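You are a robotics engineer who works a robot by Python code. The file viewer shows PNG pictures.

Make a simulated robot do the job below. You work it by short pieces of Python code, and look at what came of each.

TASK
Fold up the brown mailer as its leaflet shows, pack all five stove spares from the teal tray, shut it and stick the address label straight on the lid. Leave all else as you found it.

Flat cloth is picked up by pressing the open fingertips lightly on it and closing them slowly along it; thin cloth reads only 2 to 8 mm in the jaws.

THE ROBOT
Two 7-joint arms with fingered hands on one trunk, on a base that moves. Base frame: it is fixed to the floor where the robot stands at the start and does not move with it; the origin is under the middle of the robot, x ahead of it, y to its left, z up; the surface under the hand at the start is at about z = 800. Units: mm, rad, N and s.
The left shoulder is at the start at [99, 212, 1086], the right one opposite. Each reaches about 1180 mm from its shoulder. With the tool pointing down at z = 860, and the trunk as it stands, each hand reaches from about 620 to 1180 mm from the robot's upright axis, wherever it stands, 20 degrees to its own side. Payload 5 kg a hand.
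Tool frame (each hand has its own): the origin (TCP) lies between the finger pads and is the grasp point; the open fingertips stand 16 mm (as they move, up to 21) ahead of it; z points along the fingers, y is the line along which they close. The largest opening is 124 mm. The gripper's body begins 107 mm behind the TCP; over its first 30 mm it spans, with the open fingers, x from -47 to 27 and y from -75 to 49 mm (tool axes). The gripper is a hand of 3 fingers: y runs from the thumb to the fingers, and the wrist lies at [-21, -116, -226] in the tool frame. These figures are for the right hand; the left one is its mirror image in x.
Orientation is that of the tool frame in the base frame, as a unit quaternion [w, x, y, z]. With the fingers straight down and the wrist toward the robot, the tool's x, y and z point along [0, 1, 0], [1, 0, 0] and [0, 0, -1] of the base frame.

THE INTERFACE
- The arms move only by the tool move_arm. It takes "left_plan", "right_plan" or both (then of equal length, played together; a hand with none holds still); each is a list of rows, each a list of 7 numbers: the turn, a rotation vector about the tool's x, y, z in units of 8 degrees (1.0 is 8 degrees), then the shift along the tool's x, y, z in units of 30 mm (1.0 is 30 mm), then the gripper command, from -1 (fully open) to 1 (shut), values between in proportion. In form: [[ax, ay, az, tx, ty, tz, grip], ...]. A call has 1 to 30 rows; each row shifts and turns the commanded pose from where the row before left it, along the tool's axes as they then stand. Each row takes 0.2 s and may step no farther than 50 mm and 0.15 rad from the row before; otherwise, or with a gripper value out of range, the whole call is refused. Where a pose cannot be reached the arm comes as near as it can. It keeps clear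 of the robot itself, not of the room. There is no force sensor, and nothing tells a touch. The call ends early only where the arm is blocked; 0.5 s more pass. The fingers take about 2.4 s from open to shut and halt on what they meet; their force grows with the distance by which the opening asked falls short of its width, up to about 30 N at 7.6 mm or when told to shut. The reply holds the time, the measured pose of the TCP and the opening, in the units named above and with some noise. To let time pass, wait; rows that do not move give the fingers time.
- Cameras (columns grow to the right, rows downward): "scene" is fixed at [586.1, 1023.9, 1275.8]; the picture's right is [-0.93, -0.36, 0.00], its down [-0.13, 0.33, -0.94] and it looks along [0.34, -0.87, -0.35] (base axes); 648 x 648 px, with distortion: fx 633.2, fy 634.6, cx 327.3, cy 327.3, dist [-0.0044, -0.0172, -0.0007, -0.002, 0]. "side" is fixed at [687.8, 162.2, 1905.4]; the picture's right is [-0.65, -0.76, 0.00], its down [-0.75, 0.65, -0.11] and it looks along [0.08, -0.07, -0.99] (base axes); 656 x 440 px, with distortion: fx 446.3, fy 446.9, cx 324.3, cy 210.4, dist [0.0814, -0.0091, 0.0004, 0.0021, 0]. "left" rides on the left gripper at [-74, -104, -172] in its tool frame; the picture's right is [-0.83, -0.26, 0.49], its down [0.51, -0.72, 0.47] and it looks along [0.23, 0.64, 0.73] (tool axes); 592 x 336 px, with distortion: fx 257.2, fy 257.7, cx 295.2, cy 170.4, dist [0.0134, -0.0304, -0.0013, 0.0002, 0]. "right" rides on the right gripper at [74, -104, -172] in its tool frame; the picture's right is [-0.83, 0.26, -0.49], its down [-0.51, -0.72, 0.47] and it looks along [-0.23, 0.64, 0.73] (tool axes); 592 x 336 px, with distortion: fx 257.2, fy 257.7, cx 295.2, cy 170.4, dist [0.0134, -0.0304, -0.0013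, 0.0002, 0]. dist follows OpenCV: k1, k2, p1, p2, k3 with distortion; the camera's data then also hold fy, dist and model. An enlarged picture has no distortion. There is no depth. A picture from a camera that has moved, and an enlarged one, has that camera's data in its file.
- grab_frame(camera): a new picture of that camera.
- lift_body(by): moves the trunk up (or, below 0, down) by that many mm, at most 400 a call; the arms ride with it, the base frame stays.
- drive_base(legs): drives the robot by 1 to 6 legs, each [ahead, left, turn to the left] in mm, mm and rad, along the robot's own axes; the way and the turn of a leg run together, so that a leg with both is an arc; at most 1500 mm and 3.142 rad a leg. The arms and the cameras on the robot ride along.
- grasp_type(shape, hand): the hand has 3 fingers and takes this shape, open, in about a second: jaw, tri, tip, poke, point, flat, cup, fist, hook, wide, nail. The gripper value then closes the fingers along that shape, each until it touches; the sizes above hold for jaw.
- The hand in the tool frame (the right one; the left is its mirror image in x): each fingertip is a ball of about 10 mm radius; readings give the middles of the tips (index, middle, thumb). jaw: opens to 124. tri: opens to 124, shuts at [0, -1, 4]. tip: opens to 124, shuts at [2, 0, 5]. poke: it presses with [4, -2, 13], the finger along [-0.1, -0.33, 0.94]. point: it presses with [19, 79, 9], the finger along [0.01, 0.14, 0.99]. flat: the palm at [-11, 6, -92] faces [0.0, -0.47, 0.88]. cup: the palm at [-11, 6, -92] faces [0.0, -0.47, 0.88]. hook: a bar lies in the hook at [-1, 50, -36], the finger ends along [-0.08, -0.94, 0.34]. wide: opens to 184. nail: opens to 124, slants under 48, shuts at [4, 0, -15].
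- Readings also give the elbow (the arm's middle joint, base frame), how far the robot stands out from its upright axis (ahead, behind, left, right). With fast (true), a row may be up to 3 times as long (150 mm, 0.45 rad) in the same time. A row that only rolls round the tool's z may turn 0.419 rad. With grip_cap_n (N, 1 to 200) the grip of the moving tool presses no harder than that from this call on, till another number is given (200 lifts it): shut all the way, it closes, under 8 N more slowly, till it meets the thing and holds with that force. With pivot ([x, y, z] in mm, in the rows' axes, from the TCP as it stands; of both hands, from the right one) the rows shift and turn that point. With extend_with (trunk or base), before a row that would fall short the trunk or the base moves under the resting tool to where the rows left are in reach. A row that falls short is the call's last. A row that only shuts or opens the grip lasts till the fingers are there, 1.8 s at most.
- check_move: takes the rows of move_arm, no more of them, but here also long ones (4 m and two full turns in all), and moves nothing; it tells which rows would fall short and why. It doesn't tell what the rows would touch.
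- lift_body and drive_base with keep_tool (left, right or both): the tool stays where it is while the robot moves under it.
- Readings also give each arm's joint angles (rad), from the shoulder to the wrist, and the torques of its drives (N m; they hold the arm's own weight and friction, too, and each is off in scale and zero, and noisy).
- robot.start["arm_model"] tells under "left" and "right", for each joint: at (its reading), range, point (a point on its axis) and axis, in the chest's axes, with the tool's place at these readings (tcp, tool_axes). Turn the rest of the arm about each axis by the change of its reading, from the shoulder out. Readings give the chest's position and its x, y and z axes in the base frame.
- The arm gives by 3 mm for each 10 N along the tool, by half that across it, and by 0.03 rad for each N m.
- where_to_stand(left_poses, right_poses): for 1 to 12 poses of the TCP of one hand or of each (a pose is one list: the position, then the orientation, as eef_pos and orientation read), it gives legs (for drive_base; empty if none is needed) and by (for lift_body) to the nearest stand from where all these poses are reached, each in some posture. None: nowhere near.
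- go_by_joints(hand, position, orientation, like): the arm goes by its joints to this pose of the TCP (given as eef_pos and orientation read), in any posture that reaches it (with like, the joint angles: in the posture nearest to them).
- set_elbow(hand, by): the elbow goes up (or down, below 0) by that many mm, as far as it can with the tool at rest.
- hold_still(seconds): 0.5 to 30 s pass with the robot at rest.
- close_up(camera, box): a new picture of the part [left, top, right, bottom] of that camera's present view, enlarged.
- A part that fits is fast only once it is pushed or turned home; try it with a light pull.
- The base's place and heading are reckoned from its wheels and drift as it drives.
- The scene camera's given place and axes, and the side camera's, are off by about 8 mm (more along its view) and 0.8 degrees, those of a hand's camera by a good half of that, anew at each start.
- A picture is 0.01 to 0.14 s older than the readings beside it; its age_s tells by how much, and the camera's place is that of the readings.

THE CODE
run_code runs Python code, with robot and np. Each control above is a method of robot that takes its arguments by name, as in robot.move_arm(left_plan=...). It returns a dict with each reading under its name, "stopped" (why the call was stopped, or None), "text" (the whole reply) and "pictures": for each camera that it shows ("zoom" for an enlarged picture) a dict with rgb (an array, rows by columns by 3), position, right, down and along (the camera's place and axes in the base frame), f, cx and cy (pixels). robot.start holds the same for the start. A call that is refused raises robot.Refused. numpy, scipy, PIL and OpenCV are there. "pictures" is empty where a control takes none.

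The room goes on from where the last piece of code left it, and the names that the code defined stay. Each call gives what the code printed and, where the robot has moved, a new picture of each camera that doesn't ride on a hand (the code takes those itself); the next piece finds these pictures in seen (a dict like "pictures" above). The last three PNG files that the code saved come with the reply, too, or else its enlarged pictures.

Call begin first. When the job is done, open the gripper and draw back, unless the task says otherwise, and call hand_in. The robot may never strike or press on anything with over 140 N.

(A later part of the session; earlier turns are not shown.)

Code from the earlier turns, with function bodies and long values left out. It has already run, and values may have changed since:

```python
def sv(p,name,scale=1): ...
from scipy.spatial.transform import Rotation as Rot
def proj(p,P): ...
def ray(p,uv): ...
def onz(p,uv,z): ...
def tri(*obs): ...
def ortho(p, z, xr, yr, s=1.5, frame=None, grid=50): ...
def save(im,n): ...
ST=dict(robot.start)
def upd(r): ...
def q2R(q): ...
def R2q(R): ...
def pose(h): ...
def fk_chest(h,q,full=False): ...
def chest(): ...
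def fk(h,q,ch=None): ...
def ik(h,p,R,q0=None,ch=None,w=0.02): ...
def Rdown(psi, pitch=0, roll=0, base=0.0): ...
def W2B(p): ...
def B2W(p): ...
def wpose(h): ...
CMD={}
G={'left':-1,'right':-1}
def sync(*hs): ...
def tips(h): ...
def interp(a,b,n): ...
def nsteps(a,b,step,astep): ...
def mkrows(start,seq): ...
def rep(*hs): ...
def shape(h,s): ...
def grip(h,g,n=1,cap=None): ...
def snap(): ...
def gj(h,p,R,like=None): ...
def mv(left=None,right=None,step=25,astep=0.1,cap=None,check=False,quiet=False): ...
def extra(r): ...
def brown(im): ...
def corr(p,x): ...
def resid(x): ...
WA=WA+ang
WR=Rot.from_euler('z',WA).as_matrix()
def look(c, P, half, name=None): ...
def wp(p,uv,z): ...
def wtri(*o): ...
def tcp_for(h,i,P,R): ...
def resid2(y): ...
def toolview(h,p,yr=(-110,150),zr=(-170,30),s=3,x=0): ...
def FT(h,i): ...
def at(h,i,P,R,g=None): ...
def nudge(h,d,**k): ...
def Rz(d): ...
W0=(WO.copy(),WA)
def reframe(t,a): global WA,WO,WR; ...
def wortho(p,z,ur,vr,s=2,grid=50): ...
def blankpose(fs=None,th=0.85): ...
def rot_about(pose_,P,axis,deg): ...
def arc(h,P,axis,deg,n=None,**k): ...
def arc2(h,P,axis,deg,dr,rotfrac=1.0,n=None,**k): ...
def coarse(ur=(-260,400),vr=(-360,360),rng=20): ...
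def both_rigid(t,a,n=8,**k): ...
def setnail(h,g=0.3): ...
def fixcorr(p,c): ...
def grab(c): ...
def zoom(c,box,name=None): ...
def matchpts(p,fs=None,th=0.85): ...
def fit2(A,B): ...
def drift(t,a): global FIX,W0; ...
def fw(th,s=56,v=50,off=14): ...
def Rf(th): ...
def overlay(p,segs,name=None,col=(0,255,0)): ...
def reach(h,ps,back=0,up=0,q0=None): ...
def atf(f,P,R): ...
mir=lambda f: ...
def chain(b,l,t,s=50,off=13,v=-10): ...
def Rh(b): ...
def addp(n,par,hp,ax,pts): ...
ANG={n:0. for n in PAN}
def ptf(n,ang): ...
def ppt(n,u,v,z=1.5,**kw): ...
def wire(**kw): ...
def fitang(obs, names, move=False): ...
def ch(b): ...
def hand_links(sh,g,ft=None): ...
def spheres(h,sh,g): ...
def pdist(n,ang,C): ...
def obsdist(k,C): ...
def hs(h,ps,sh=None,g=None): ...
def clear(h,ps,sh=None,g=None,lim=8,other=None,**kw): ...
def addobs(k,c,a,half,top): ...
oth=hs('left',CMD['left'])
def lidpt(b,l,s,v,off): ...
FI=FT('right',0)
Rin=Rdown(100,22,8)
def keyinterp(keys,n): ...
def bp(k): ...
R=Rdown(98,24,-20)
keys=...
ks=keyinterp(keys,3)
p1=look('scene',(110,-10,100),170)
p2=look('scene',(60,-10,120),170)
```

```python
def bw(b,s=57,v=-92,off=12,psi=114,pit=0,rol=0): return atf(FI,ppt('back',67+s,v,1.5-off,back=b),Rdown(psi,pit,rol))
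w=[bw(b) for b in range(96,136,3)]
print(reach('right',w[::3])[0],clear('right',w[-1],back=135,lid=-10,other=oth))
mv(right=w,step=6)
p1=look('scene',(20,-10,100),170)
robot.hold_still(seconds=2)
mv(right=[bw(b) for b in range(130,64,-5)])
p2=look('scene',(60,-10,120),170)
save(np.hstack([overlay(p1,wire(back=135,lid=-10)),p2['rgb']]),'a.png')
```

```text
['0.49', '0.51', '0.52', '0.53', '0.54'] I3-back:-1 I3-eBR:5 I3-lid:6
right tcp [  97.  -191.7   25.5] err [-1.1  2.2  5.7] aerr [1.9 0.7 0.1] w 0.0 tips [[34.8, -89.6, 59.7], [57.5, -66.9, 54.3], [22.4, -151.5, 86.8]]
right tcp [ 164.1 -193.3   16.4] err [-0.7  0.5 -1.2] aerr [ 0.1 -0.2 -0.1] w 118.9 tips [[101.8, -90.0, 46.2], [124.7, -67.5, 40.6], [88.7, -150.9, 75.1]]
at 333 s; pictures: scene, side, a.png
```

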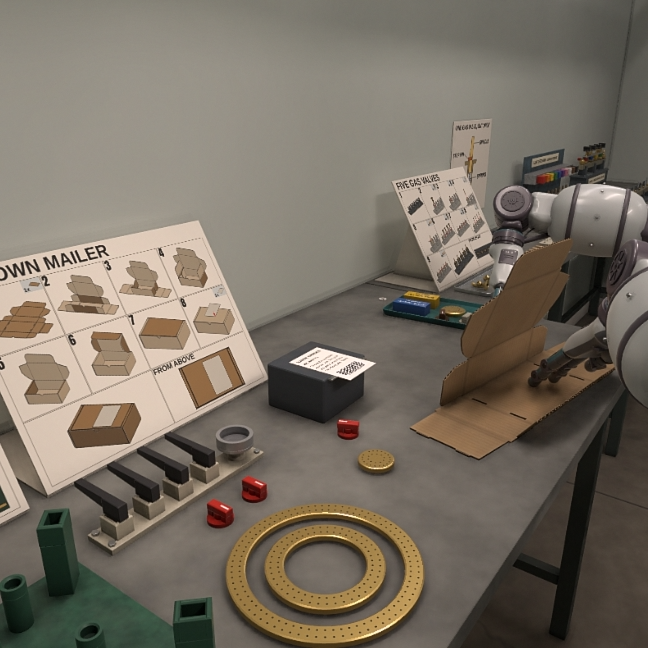

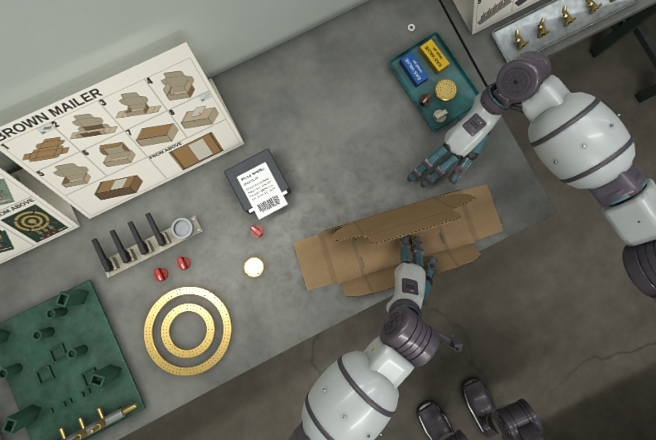

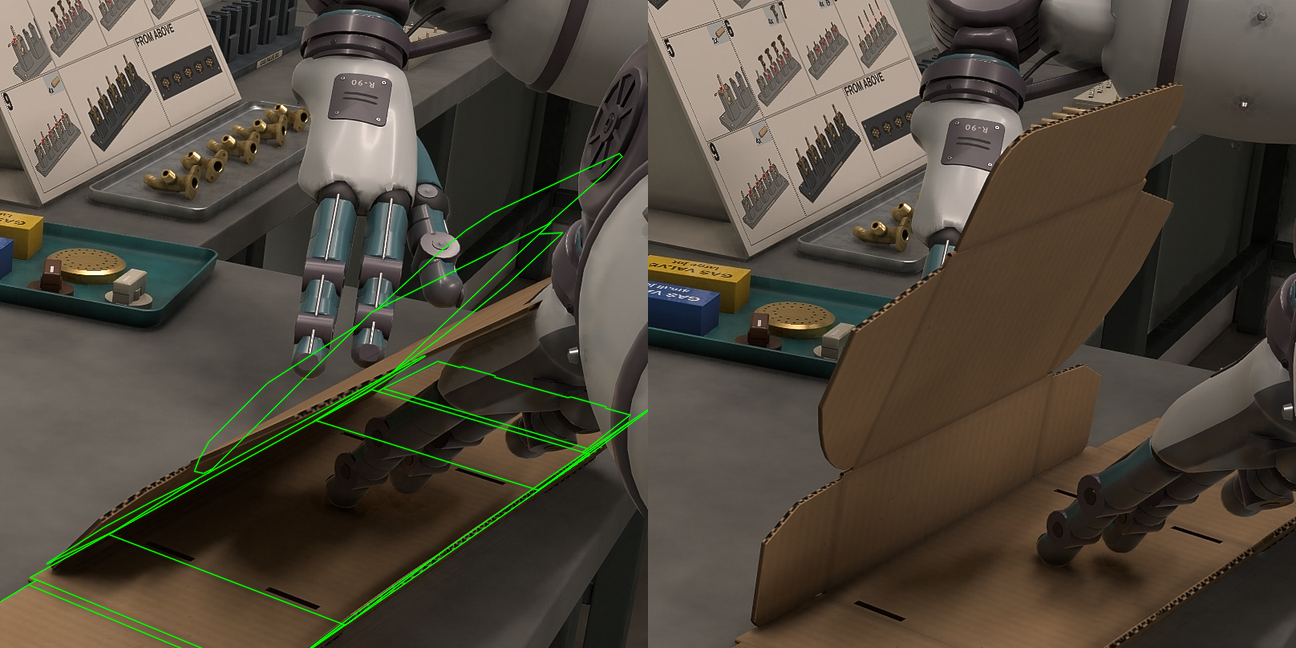

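```python
mv(right=[(CMD['right'][0]+[20,-60,60],None),((60,-330,170),Rdown(80,10))],quiet=True)
p2=look('scene',(60,-10,120),170)
ANG.update(back=95,lid=15)
overlay(p2,wire(),'a.png')
p=look('side',(0,0,0),220); overlay(p,wire(),'b.png')
```

```text
at 335 s; pictures: scene, side, a.png, b.png
```

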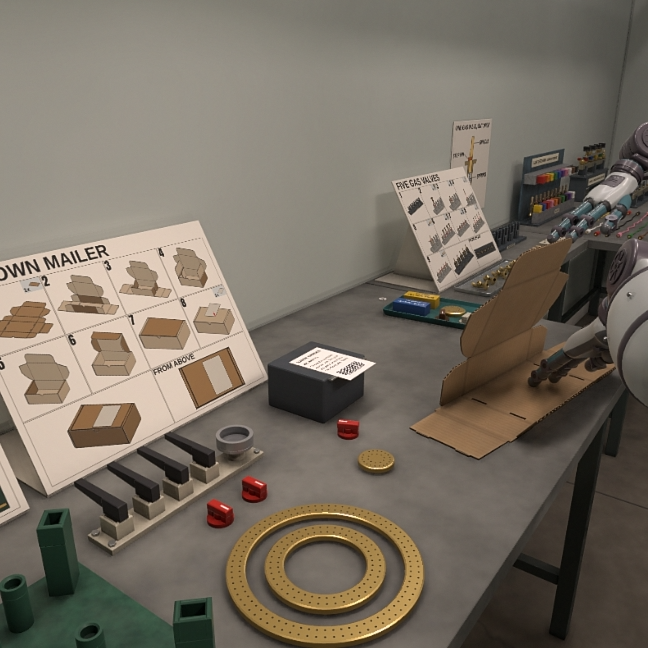

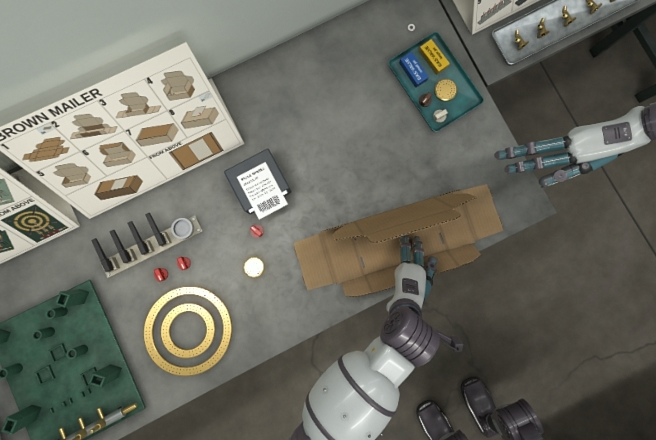

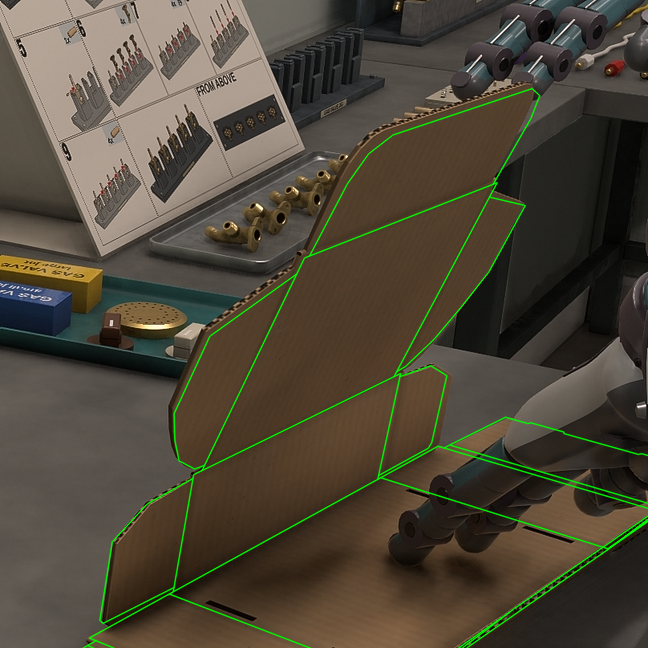

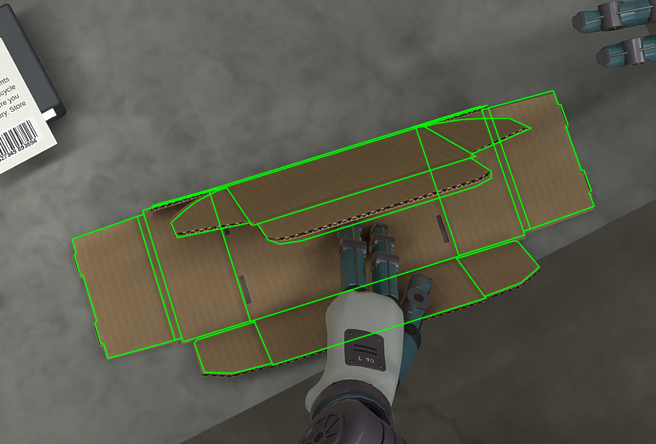

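```python
ANG.update(back=94,lid=14,tuck=2,wL=0,wR=0,eBL=0,eBR=0)
_hl=hand_links
def hand_links(sh,g,ft=None):
    if sh=='wide':
        return {'I':np.array([(12,40,-92),(11,85,-66),(10,100,-39),(9.5,101,-19)],float),'M':np.array([(-18,45,-97),(-17,94,-72),(-16,104,-40),(-16,101,-18)],float),'T':np.array([(5,-33,-105),(3,-62,-66),(1,-88,-36),(0,-103,-19)],float)}
    return _hl(sh,g)
TW=(0,-103,-19.5); FW=(-9.5,101,-19)
for pit,rol,psi in((15,0,110),(24,-10,110),(28,-5,112),(30,5,110)):
    ps=bw(94,s=50,v=-85,psi=psi,pit=pit,rol=rol); print(pit,rol,reach('right',[ps])[0],[clear('right',ps,lid=l,lim=4) for l in(-40,-60,-75)])
for pit in(62,55,45,35,28):
    ps=atf(TW,(-35,-20,13),Rdown(-10,pit)); f=ps[0]+ps[1]@FW; d=f[[0,2]]-[62.5,69]; A=np.degrees(np.arctan2(d[1],d[0])-np.arcsin(11/np.linalg.norm(d)))
    print(pit,f,'lid',round(A-94),reach('left',[ps])[0::2],clear('left',ps,'wide',-1,lid=A-94,lim=4))
```

```text
15 0 ['0.47'] ['T3-eBR:-6 I3-back:1', 'T3-eBR:-6 I1-wR:-1 I3-back:1 I2-wR:2', 'M1-wR:-12 I1-wR:-11 T3-eBR:-6 I2-wR:-5 palm-wR:-4 M2-wR:-1 I3-back:1 M1-lid:2 M2-lid:2']
24 -10 ['0.54'] ['T3-eBR:-10 T2-eBR:-7 I3-back:1', 'T3-eBR:-10 T2-eBR:-7 I3-back:1', 'T3-eBR:-10 M1-wR:-8 T2-eBR:-7 M2-wR:-1 I1-wR:0 I2-wR:1 I3-back:1 M2-lid:3']
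28 -5 ['0.41'] ['T3-eBR:-10 T2-eBR:-2 I3-back:1', 'T3-eBR:-10 T2-eBR:-2 I3-back:1', 'T3-eBR:-10 T2-eBR:-2 I3-back:1 M1-wR:2']
30 5 ['0.27'] ['T3-eBR:-10 I3-back:0 T2-eBR:2', 'T3-eBR:-10 I3-back:0 T2-eBR:2', 'T3-eBR:-10 I3-back:0 T2-eBR:2']
62 [ 58.1 -46.1 192.9] lid -7 (['0.56'], array([-540.9,  319.2,    1.4])) M3-lid:-6 M3-tuck:-2 T3-floor:-1 I3-lid:0 I3-tuck:1 T3-table:2
55 [ 79.  -49.7 179.8] lid -18 (['0.56'], array([-510.1,  340. ,   31.8])) M3-lid:-5 T3-floor:-1 I3-lid:0 T3-table:2
45 [105.8 -54.5 156.9] lid -37 (['0.58'], array([-472. ,  354.5,   69.5])) M3-lid:-5 T3-floor:-1 I3-lid:0 T3-table:2
35 [128.2 -58.4 129.6] lid -58 (['0.62'], array([-439.,  358.,  102.])) M3-lid:-4 T3-floor:-1 I3-lid:0 T3-table:2
28 [141.  -60.7 108.3] lid -75 (['0.66'], array([-418.1,  356.2,  122.6])) M3-lid:-2 T3-floor:-1 I3-lid:0 T3-table:2
at 335 s; pictures: none, as the robot has not moved
```

```python
mv(left=[(CMD['left'][0]+[-2,0,14],None),(CMD['left'][0]+[-60,20,80],None),(CMD['left'][0]+[-90,40,130],None)],step=15,quiet=True)
shape('left','wide'); grip('left',-1,2); print(ST['left_fingertips']); TW=FT('left',2)
sup=bw(94,s=52,v=-98,off=14,psi=112,pit=26,rol=-5)
mv(right=[(sup[0]+[45,-50,60],sup[1]),(sup[0]+[35,0,0],sup[1])],quiet=True); mv(right=sup,step=8)
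w=[atf(TW,(-120,-35,110),Rdown(-10,45)),atf(TW,(-75,-35,75),Rdown(-10,58)),atf(TW,(-52,-35,40),Rdown(-10,64)),atf(TW,(-42,-35,16),Rdown(-10,66))]
for x in w: print(reach('left',[x])[0],clear('left',x,'wide',-1,lim=5))
```

```text
[[-8.7, 100.4, -19.2], [16.1, 102.1, -18.0], [-0.1, -103.1, -20.7]]
right tcp [ 129.2 -178.   -24.5] err [-0.6  0.1 -0.8] aerr [ 0.3  0.  -0.1] w 118.9 tips [[77.4, -96.7, 54.0], [101.3, -74.7, 56.2], [63.8, -161.9, 54.4]]
['0.29'] I2-tuck:4 I3-tuck:5
['0.40'] I2-tuck:-5 M2-tuck:1
['0.49'] I2-tuck:-12 M2-tuck:-12 M1-tuck:-1 I3-tuck:3
['0.55'] I2-tuck:-11 M2-tuck:-10 I3-tuck:-1 T3-floor:2 M1-tuck:4 M3-tuck:5 T3-table:5
at 345 s; pictures: scene, side
```

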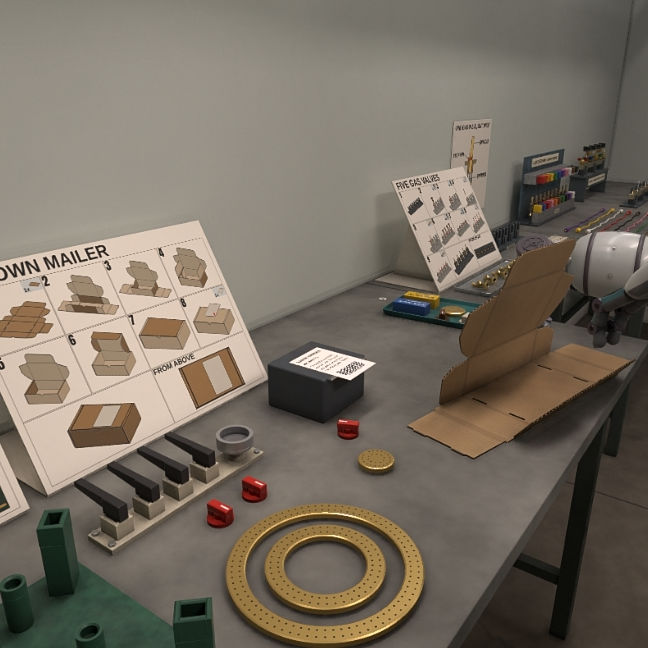

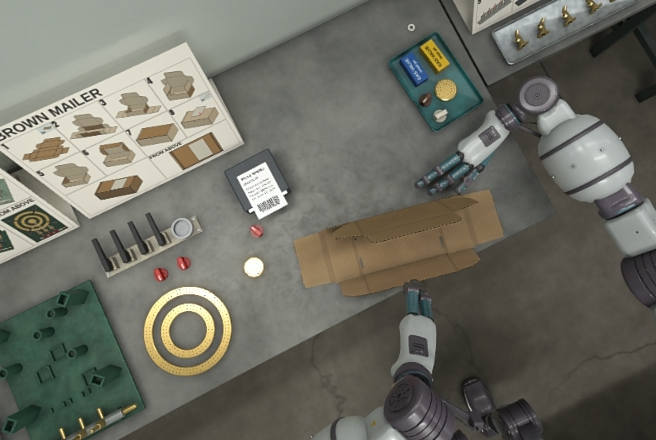

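```python
FS=[(-35,102),(-35,-100.5),(60,250),(-61,250),(60,-249),(-60,-249),(35,102),(35,-100.5)]
def bpose(fs=FS,th=0.7,apply=True):
    p=look('side',(0,0,0),260,'_z.jpg'); A,B=matchpts(p,fs,th); A=np.array(A,float);B=np.array(B,float)
    for it in range(3):
        a0=A-A.mean(0);b0=B-B.mean(0); an=np.arctan2((a0[:,0]*b0[:,1]-a0[:,1]*b0[:,0]).sum(),(a0*b0).sum()); Rm=np.array([[np.cos(an),-np.sin(an)],[np.sin(an),np.cos(an)]]); t=(B-A@Rm.T).mean(0); e=np.linalg.norm(A@Rm.T+t-B,axis=1)
        if e.max()<2.5 or len(A)<=3: break
        k=np.argmax(e); A=np.delete(A,k,0);B=np.delete(B,k,0)
    print('pose',t,round(np.degrees(an),2),len(A),e.round(1))
    if apply: reframe(t,np.degrees(an))
    return p
p=bpose(); overlay(p,wire(),'a.png')
w=[atf(TW,(-80,60,110),Rdown(-90,40)),atf(TW,(-38,10,80),Rdown(-90,45)),atf(TW,(-38,10,14),Rdown(-90,45))]+[atf(TW,(-38,10,10),Rdown(a,b)) for a,b in((-70,45),(-50,45),(-30,42),(-20,35),(-15,28))]
for x in w: print(reach('left',[x])[0::2],x[0]+x[1]@FW,clear('left',x,'wide',-1,lim=5,other=hs('right',CMD['right'])))
```

```text
pose [-5.5  2.1] -2.65 4 [0.3 0.5 0.5 0.1]
(['0.62'], array([-448.6,  312.2,   80.2])) [-89.4 -97.4 239.9] 
(['0.63'], array([-421.5,  257.3,   62.2])) [ -47.4 -135.5  223.1] 
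(['0.62'], array([-438. ,  249.1,   42.8])) [ -47.4 -135.5  157.1] wrist-wL:-14 T3-floor:-1 T3-table:2
(['0.79'], array([-482.6,  265.9,   20.6])) [   2.9 -130.   153.1] M2-wR:-6 M2-lid:-5 T3-floor:-5 M1-lid:-4 M3-wR:-4 M1-tuck:-3 M2-tuck:-3 T3-table:-2
(['0.76'], array([-498.3,  367.3,   94.9])) [  48.3 -107.5  153.1] I2-lid:-12 M1-lid:-12 I2-wR:-6 I1-lid:-5 T3-floor:-5 I3-wR:-2 T3-table:-2 I3-lid:-1 M1-tuck:2
(['0.64'], array([-497.6,  377.9,  107.7])) [ 89.6 -74.5 145.3] M1-lid:-12 I1-lid:-11 T3-floor:-5 T3-table:-2 palm-lid:3
(['0.63'], array([-477.3,  367.8,  112.6])) [116.8 -56.3 125.7] palm-lid:-11 I1-lid:-10 M1-lid:-6 T3-floor:-5 T3-table:-2
(['0.65'], array([-453.7,  362.1,  128. ])) [134.4 -45.9 104.3] palm-lid:-17 T3-floor:-5 I1-lid:-4 T3-table:-2
at 345 s; pictures: a.png
```

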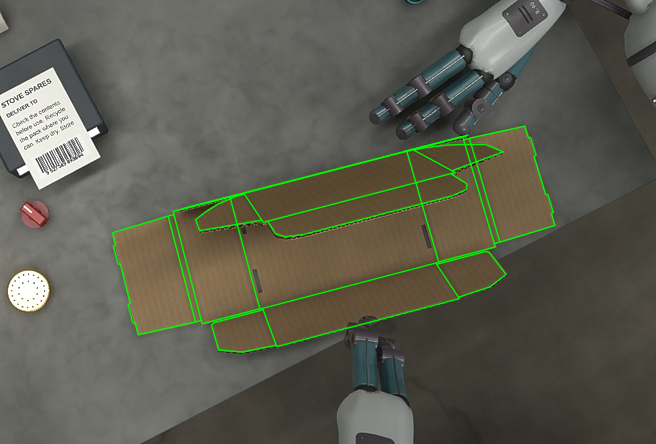

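```python
w=[atf(TW,(-110,30,120),Rdown(-60,40)),atf(TW,(-60,10,100),Rdown(-80,42)),atf(TW,(-44,5,70),Rdown(-80,45)),atf(TW,(-44,5,20),Rdown(-80,45))]
for x in w: print(reach('left',[x])[0::2],clear('left',x,'wide',-1,lim=5,other=hs('right',CMD['right'])))
mv(left=w,quiet=True); mv(left=atf(TW,(-44,5,9),Rdown(-80,45)),step=4); print(ST['left_fingertips'])
sup=bw(94,s=52,v=-96,off=13,psi=112,pit=26,rol=-5); mv(right=sup,step=4)
mv(left=[atf(TW,(-44,5,9),Rdown(a,45)) for a in range(-75,-39,5)])
p=look('scene',(40,-10,100),170); overlay(p,wire(),'a.png')
```

```text
(['0.55'], array([-508.2,  407.5,  139.1])) 
(['0.82'], array([-446.8,  286.3,   60.6])) 
(['0.76'], array([-448.6,  261.5,   42. ])) M1-tuck:0 M2-tuck:1
(['0.75'], array([-463. ,  252.3,   25.7])) 
left tcp [-29.  -83.1  68.7] err [-0.3 -1.9  1.4] aerr [ 0.3 -0.1 -0.1] w 183.8 tips [[-27.4, -141.8, 152.9], [-3.0, -139.4, 153.4], [-44.3, 2.3, 10.7]]
[[-8.3, 100.6, -19.0], [16.1, 102.1, -18.0], [-0.5, -102.4, -19.8]]
right tcp [ 128.6 -176.2  -26.4] err [-0.2 -0.1 -2.6] aerr [-0.1  0.2 -0.3] w 118.9 tips [[77.3, -94.2, 51.7], [101.3, -72.2, 53.6], [61.7, -158.7, 51.3]]
left tcp [ 20.8 -53.2  70.5] err [-2.3 -2.   3.2] aerr [ 0.4  0.2 -0.3] w 183.8 tips [[59.7, -97.4, 154.6], [75.5, -79.7, 154.0], [-47.3, 4.0, 12.0]]
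at 353 s; pictures: scene, side, a.png
```

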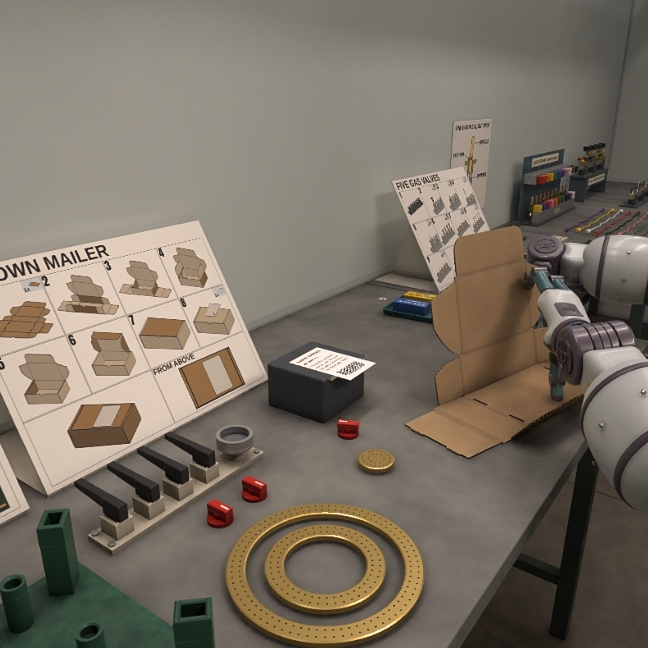

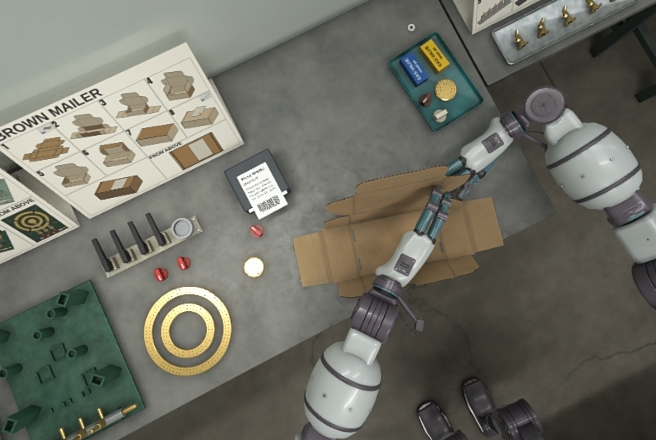

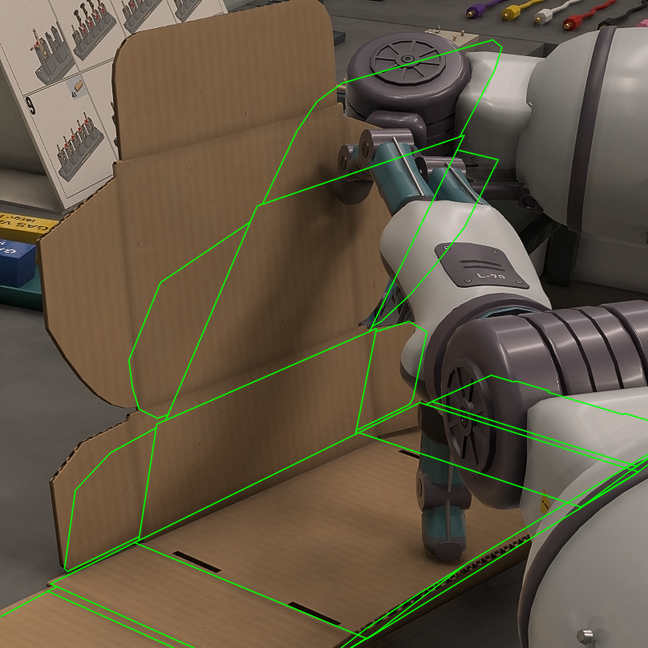

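```python
p=bpose(apply=False); overlay(p,wire(back=80,lid=-5),'a.png'); rep(); print(ST['right_fingertips']); pr=look('right',(70,-80,50),90); overlay(pr,wire(back=80,lid=-5),'b.png')
```

```text
pose [-6.7  3.2] -2.37 4 [0.1 0.6 0.1 0.7]
left tcp [ 20.8 -53.2  70.5] err [-2.3 -2.   3.2] aerr [ 0.4  0.2 -0.3] w 183.8 tips [[59.7, -97.4, 154.6], [75.5, -79.7, 154.0], [-47.3, 4.0, 12.0]]
right tcp [ 128.5 -176.2  -25.2] err [-0.3 -0.2 -1.4] aerr [ 0.   0.5 -0.6] w 118.9 tips [[78.9, -95.8, 53.4], [102.2, -72.3, 55.3], [61.3, -162.6, 53.0]]
[[14.8, 118.1, -30.7], [-14.9, 131.0, -24.1], [53.3, 67.7, -58.2]]
at 354 s; pictures: a.png, b.png
```

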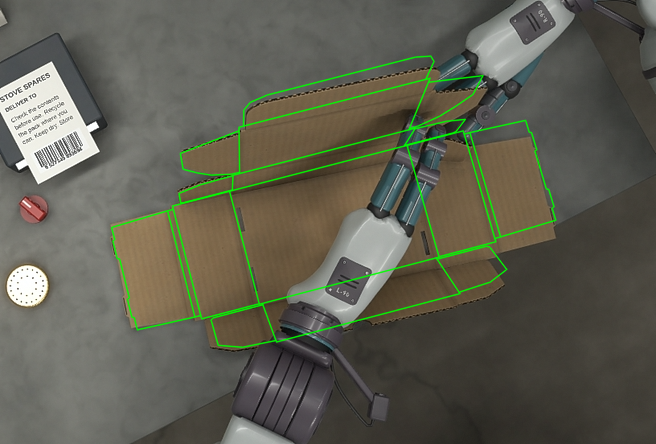

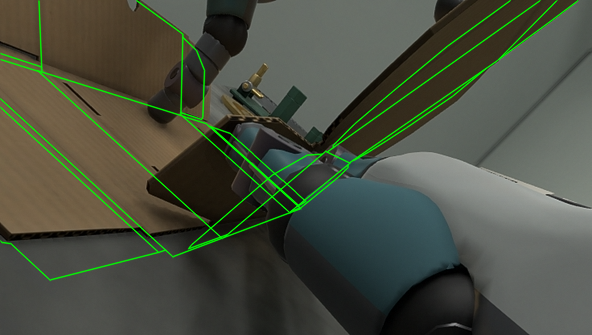

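```python
reframe((-6.7,3.2),-2.37)
def torq(h,n=3):
    T=[np.array(ST[h+'_joint torques'])]
    for i in range(n-1): grip(h,G[h]); T.append(np.array(ST[h+'_joint torques']))
    return np.mean(T,0)
def force(h,t0,P=None,n=2):
    t=torq(h,n); p,R,Pj,A=fk(h,ST[h+'_joint angles']); P=p if P is None else W2B(P); J=np.cross(A,P-Pj)/1000; w=np.array([1,1,1,1,3,3,3.])
    return -(np.linalg.lstsq(J*w[:,None],(t-t0)*w,rcond=None)[0])@WR
t0=torq('left')
for i in range(3):
    nudge('left',[0,0,-3.5],step=2); print(ST['left_fingertips'][2],force('left',t0,tips('left')[2]))
sup=bw(92,s=52,v=-92,off=12,psi=114,pit=24,rol=-3); t1=torq('right'); mv(right=sup,step=3); print(force('right',t1,tips('right')[0]))
p=bpose(apply=False); p=look('scene',(40,-10,100),170); overlay(p,wire(back=92,lid=-20),'a.png')
```

```text
left tcp [ 30.2 -55.4  69.2] err [-1.8 -2.3  5.4] aerr [0.3 0.7 0.1] w 183.9 tips [[71.9, -97.5, 153.1], [88.2, -80.3, 154.2], [-39.8, -1.8, 11.8]]
[0.1, -103.2, -20.5] [-0.1 -0.6  5.1]
left tcp [ 29.8 -54.3  67.5] err [-2.3 -1.2  7.2] aerr [0.6 0.8 0.4] w 183.5 tips [[71.9, -96.7, 151.0], [88.0, -78.4, 151.4], [-40.2, -1.9, 9.9]]
[-0.6, -102.9, -19.2] [ 1.4 -1.  10.3]
left tcp [ 29.9 -53.7  65.4] err [-2.2 -0.6  8.6] aerr [0.9 1.5 0.5] w 183.3 tips [[73.0, -96.4, 148.3], [87.4, -76.8, 148.1], [-40.3, -1.1, 9.3]]
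[-0.2, -102.3, -19.3] [ 4.5 -2.9 13.2]
right tcp [ 133.5 -174.5  -22.1] err [ 1.1 -1.7 -0.7] aerr [ 0.5  0.4 -0.9] w 118.9 tips [[81.1, -93.3, 53.4], [103.6, -69.0, 54.9], [68.2, -159.5, 57.0]]
[ 3.  -2.8  1.2]
pose [-1.6 -0. ] -0.9 4 [0.  0.1 0.  0.1]
at 362 s; pictures: scene, side, a.png
```

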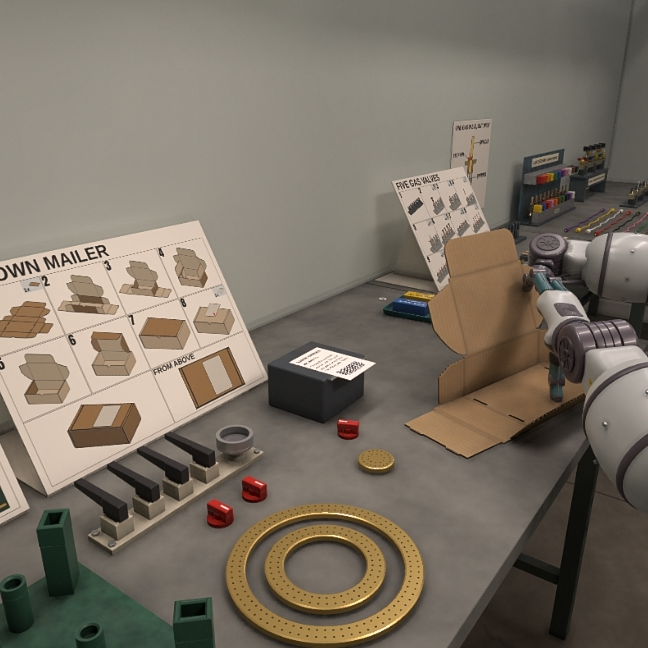

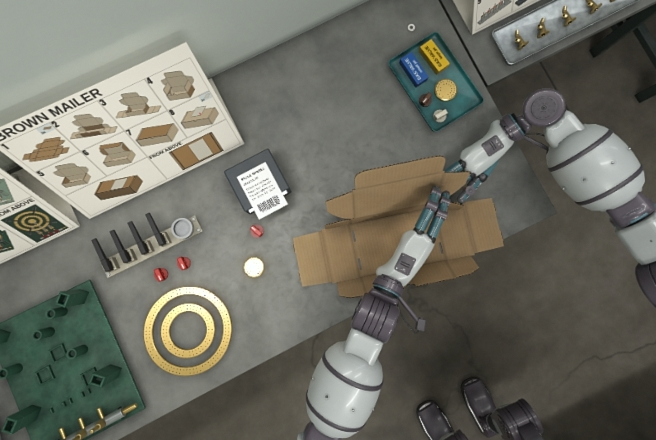

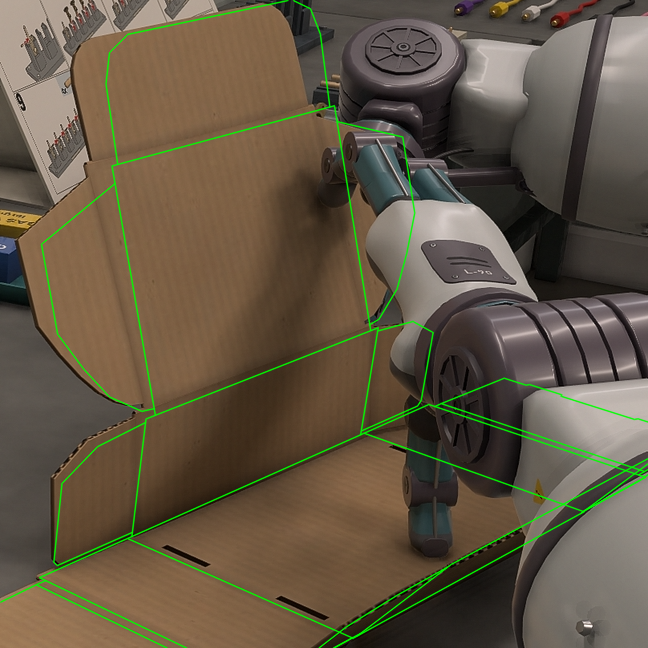

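```python
reframe((-1.6,0),-0.9)
c=CMD['left']; T0=c[0]+c[1]@TW; y=c[1][:,1]; psi0=np.degrees(np.arctan2(y[1],y[0])); print(T0,psi0)
sup=bw(92,s=52,v=-92,off=12,psi=114,pit=26,rol=0); mv(right=sup,step=3,quiet=True)
w=[atf(TW,T0+[3*f,0,0],Rdown(psi0+(-22-psi0)*f,45-18*f)) for f in np.linspace(0.1,1,10)]
print(w[-1][0]+w[-1][1]@FW,clear('left',w[-1],back=90,lid=-70,other=hs('right',CMD['right']),lim=4),'|',clear('right',sup,back=90,lid=-70,lim=4))
mv(left=w,step=5)
p=bpose(apply=False); p=look('scene',(70,-10,80),170); overlay(p,wire(back=90,lid=-70),'a.png')
```

```text
[-35.7  -0.3  -1.5] -36.72999999999999
[133.1 -77.4  89.6] T3-table:-13 M3-lid:-10 T3-floor:-9 I3-lid:-8 M2-lid:2 I2-lid:3 T2-floor:3 | T3-eBR:-10 I3-back:-1 I1-wR:3 I2-wR:3 M1-wR:3 I3-eBR:4
left tcp [ 58.8 -41.5  37.5] err [-2.4 -3.3 10.6] aerr [0.9 1.6 0. ] w 183.5 tips [[132.5, -80.4, 97.5], [142.9, -58.9, 95.5], [-36.5, -3.3, 11.1]]
pose [-1.8  0.7] -0.86 5 [0.3 0.3 0.2 0.1 0.3]
at 366 s; pictures: scene, side, a.png
```

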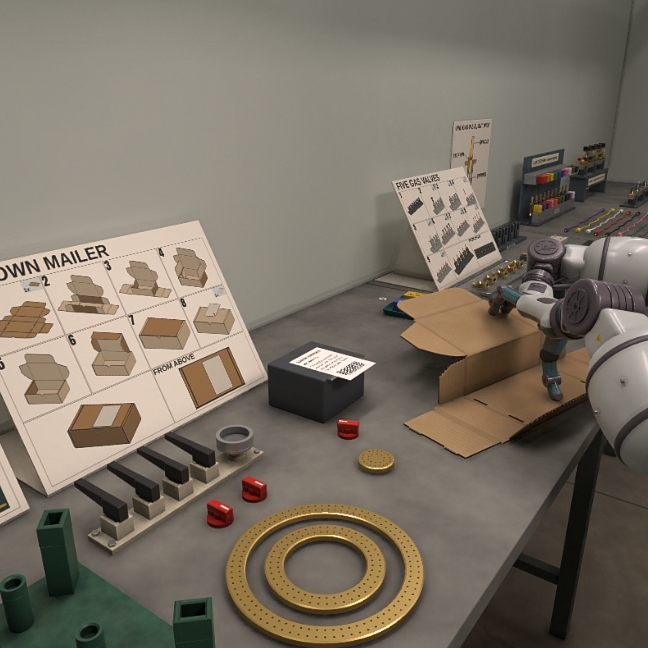

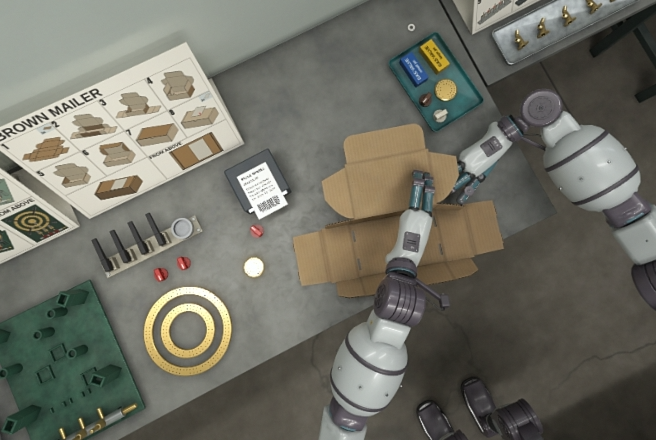

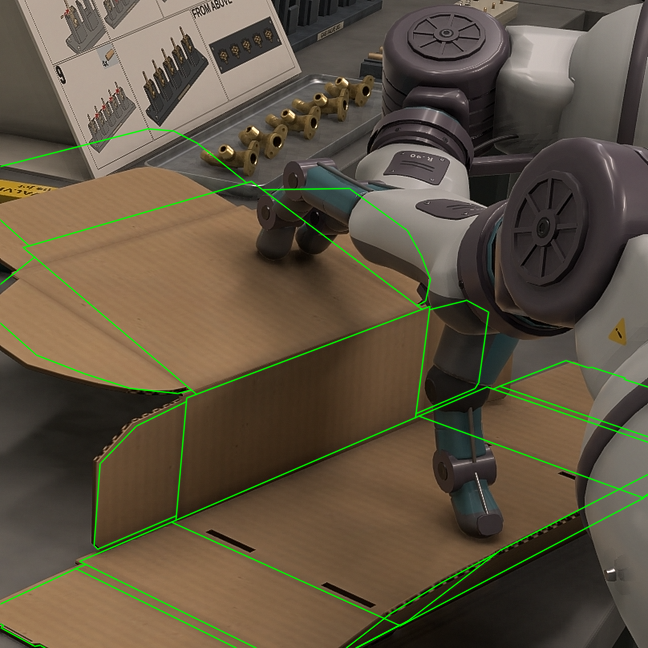

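```python
reframe((-1.8,0.7),-0.86); c=CMD['left']; T0=c[0]+c[1]@TW
mv(left=[atf(TW,T0+[-2*f,0,0],Rdown(-21,27+25*f)) for f in np.linspace(0.1,1,10)],step=8)
c=CMD['right']; mv(right=[(c[0]+[12,-12,0],None),(c[0]+[30,-90,10],None),(c[0]+[10,-150,70],None)],step=15,quiet=True)
p=look('scene',(90,-10,100),170); overlay(p,wire(back=90,lid=-40),'a.png')
```

```text
left tcp [ 37.5 -31.9  76.5] err [-4.1 -2.   9.5] aerr [0.9 2.4 0. ] w 182.8 tips [[82.1, -58.0, 165.2], [91.2, -37.0, 166.4], [-37.9, -3.4, 11.5]]
at 374 s; pictures: scene, side, a.png
```

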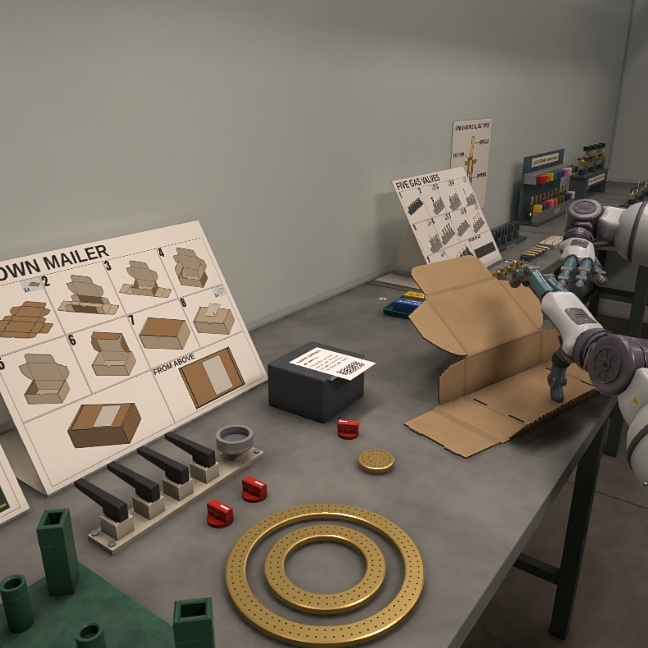

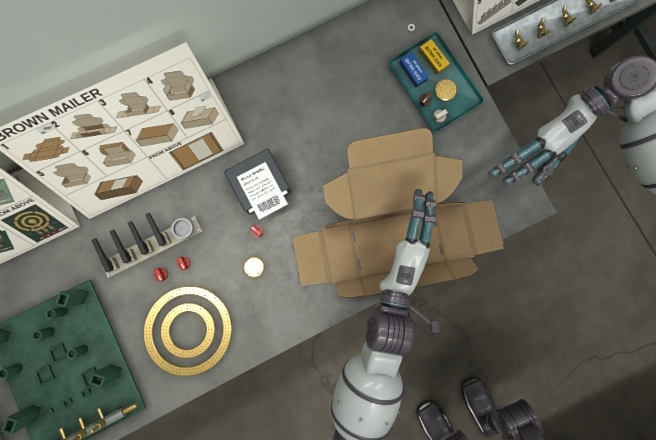

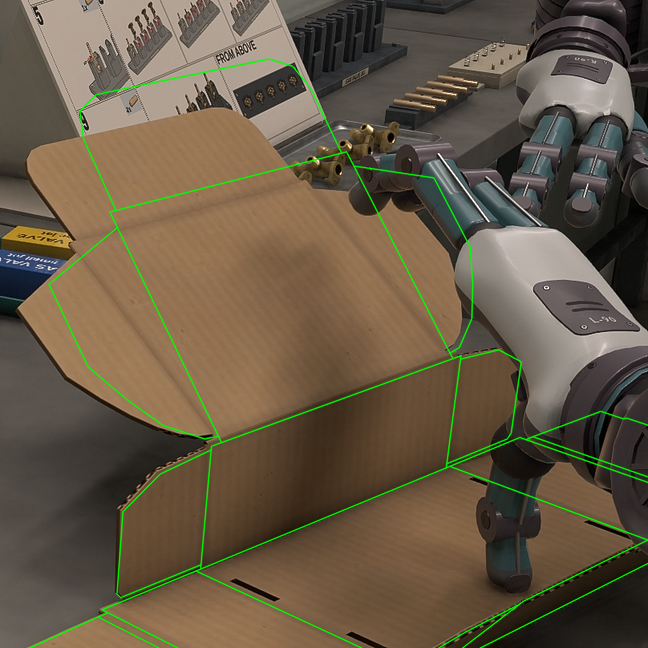

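```python
ANG.update(back=89,lid=-51)
c=CMD['left']; mv(left=[(c[0]+[0,0,14],None),(c[0]+[-10,0,100],None)],step=12,quiet=True); mv(left=((-90,230,190),Rdown(-40,15)),quiet=True)
shape('left','jaw'); grip('left',0.5,1); grip('left',-1,2); print(ST['left_fingertips'])
p=bpose(); im=wortho(p,3,(-200,260),(-330,330),s=1.6); save(im,'a.png')
def tbl(): 
    Q=Rot.from_euler('z',W0[1]).as_matrix(); return [B2W(W0[0]+Q@[-184,v,0]) for v in(250,0,-250)],np.degrees(W0[1]-WA),B2W(W0[0])
print(tbl())
```

```text
[[-8.6, 71.4, 3.9], [16.6, 70.9, 4.9], [-0.3, -72.2, 1.5]]
pose [ 0.4 -0.5] 0.15 6 [0.1 0.2 0.2 0.2 0.1 0.4]
([array([-168.6,  193.8,    0. ]), array([-100. ,  -46.6,    0. ]), array([ -31.5, -287. ,    0. ])], np.float64(15.914343298686367), array([76.9,  3.9,  0. ]))
at 384 s; pictures: scene, side, a.png
```

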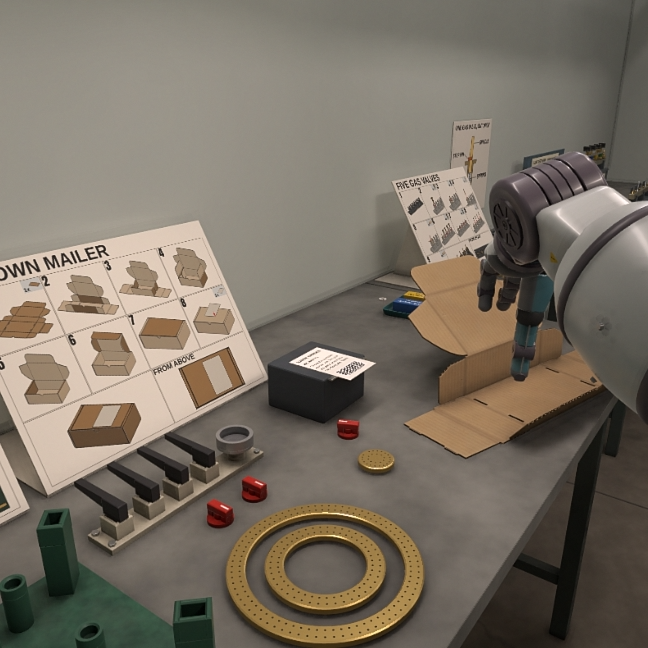

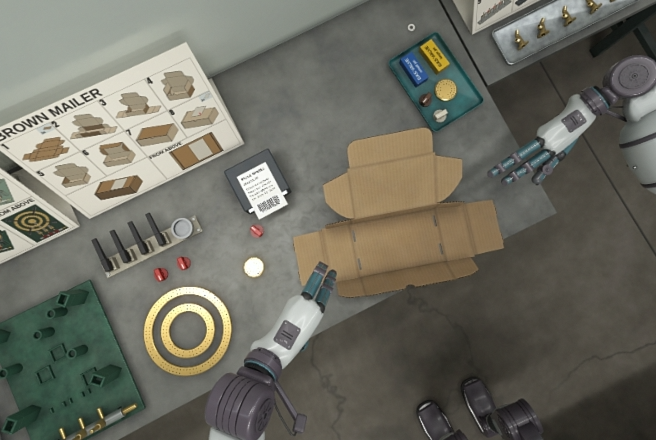

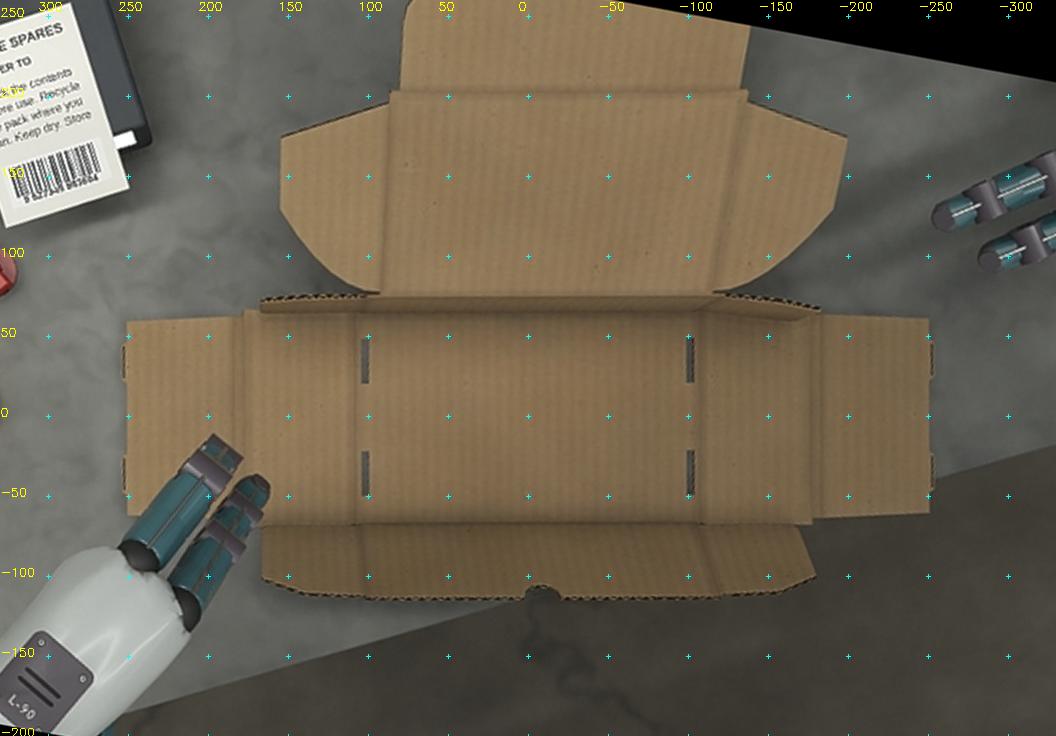

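```python
print(B2W(np.r_[ST['robot x, y, heading'][:2],800]))
def pinch_front(v,s=42,pit=None,psi=0):
    R=Rdown(psi,90-ANG['front'] if pit is None else pit); return (ppt('front',-67.5-s,v)-R@[0,0,4],R)
def rigid(ps,t,a): return (Rz(a)@ps[0]+np.r_[t,0][:3],Rz(a)@ps[1])
ps=pinch_front(45,pit=28); pre=(ps[0]-ps[1][:,2]*55,ps[1])
print(reach('left',[pre,ps,rigid(ps,(0,0),16),rigid(ps,(15,5),16)])[0::2],clear('left',ps,'jaw',0.4),'|',clear('left',ps,'jaw',1))
```

```text
[-720.5 -232.6    0. ]
(['0.13', '0.24', '0.21', '0.24'], array([-612. ,  189.9,  -47.9]))  | I3-front:-3 M3-front:-3 T3-front:-1 T2-front:7
at 384 s; pictures: none, as the robot has not moved
```

```python
ps=pinch_front(45,s=47,pit=26)
for dz in(60,30,0): print(clear('left',(ps[0]+[-2,0,dz],ps[1]),'jaw',0.2,lim=6),'|',end='')
mv(left=[(ps[0]+[-2,0,70],ps[1],0.2)],quiet=True); grip('left',0.2,2); print(ST['left_fingertips'])
mv(left=ps,step=10); grip('left',1,1,cap=12); rep('left'); print(ST['left_fingertips'])
p=look('scene',(-80,40,40),90,'a.png')
mv(left=[rigid(ps,(10*f,3*f),16*f) for f in np.linspace(0.1,1,10)],step=5)
reframe((10,3),16); p=bpose(); overlay(p,wire(),'b.png')
```

```text
| | |[[-8.4, 35.2, 4.1], [15.0, 34.0, 4.1], [0.0, -35.4, 3.7]]
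left tcp [-96.3  41.   43.2] err [ 1.3 -4.   0.6] aerr [-0.2  0.1  0.2] w 50.2 tips [[-62.8, 32.8, 54.9], [-63.9, 56.2, 54.3], [-126.5, 40.8, 24.4]]
left tcp [-96.3  41.1  43.4] err [ 1.2 -3.9  0.8] aerr [-0.3  0.1  0.3] w 0.4 tips [[-89.4, 31.9, 41.1], [-89.9, 56.9, 42.4], [-108.0, 40.8, 34.6]]
[[-9.2, 5.1, 5.1], [15.8, 5.4, 3.7], [-0.2, -14.3, 2.8]]
left tcp [-96.9  16.   43.8] err [-0.7 -3.4  1.2] aerr [-0.4 -0.2 -0. ] w 0.4 tips [[-89.3, 9.6, 41.1], [-93.2, 33.9, 42.1], [-107.2, 13.9, 34.5]]
pose [ -6.5 -11. ] -6.22 4 [0.9 1.1 1.2 1. ]
at 394 s; pictures: scene, side, a.png, b.png
```

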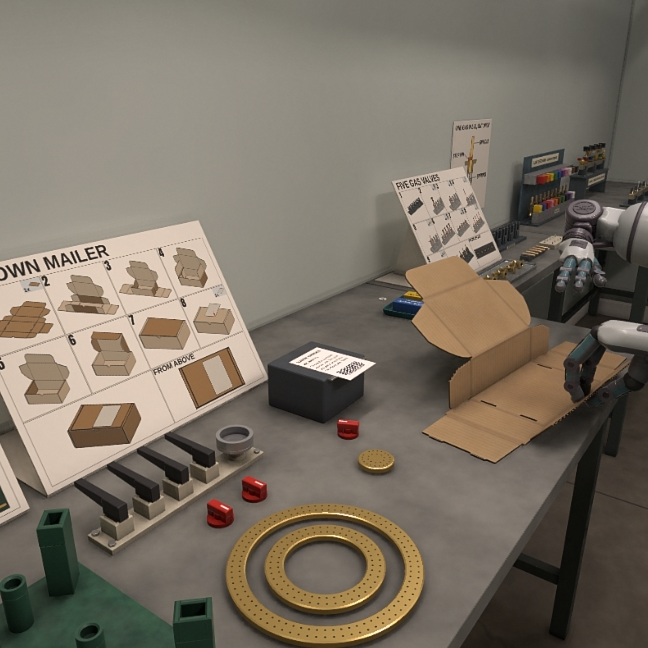

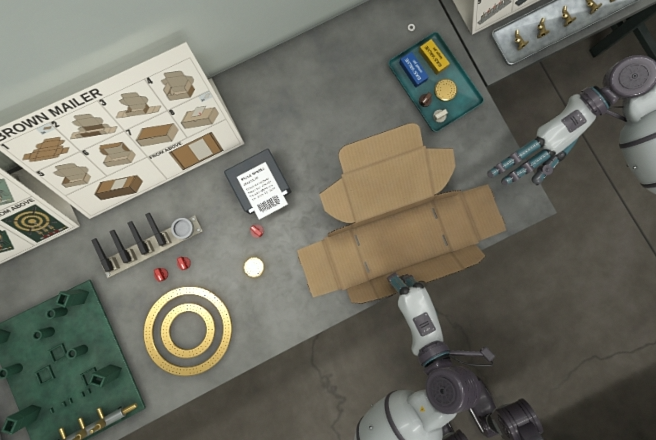

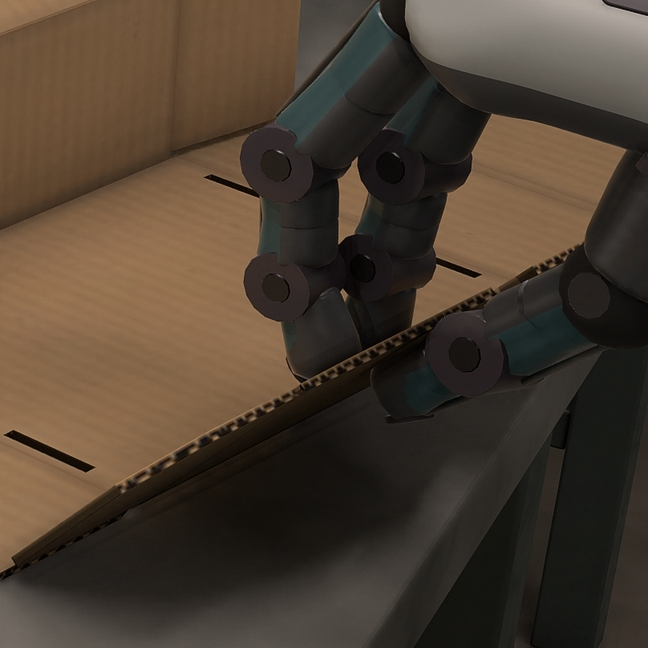

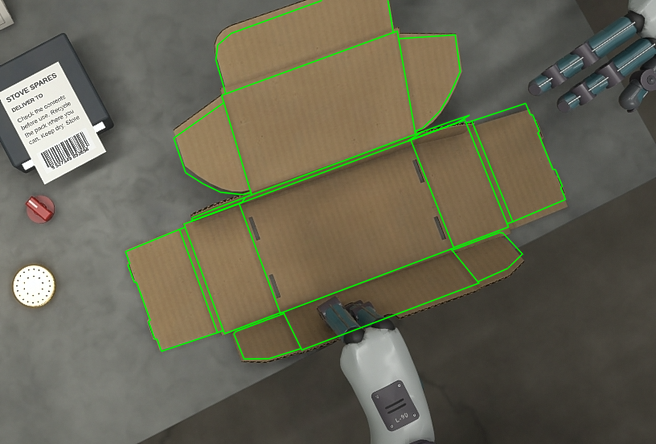

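```python
def resync(h,n=3):
    P=[];V=[]
    for i in range(n):
        grip(h,G[h]); p,R=wpose(h); P.append(p); V.append(Rot.from_matrix(R@CMD[h][1].T).as_rotvec())
    CMD[h]=(np.mean(P,0),Rot.from_rotvec(np.mean(V,0)).as_matrix()@CMD[h][1])
c=CMD['left']; mv(left=[(c[0]+np.array([6,8,0])*f,Rz(7.5*f)@c[1]) for f in np.linspace(.2,1,5)],step=4,quiet=True)
grip('left',0.2,2); c=CMD['left']; mv(left=[(c[0]+[-2,0,70],None),((-90,230,170),Rdown(-40,10))],quiet=True); resync('left'); resync('right')
reframe((0,-4),4); p=bpose(); p=bpose(); overlay(p,wire(),'b.png'); print(tbl())
```

```text
pose [ 6.6 16.3] -1.38 6 [0.1 0.2 0.6 0.8 0.5 0.5]
pose [0.  0.5] -0.08 6 [0.2 0.4 0.3 0.2 0.3 0.1]
([array([-134.,  223.,    0.]), array([-118.4,  -26.5,    0. ]), array([-102.7, -276. ,    0. ])], np.float64(3.590589576645473), array([ 65.3, -15. ,   0. ]))
at 403 s; pictures: scene, side, b.png
```

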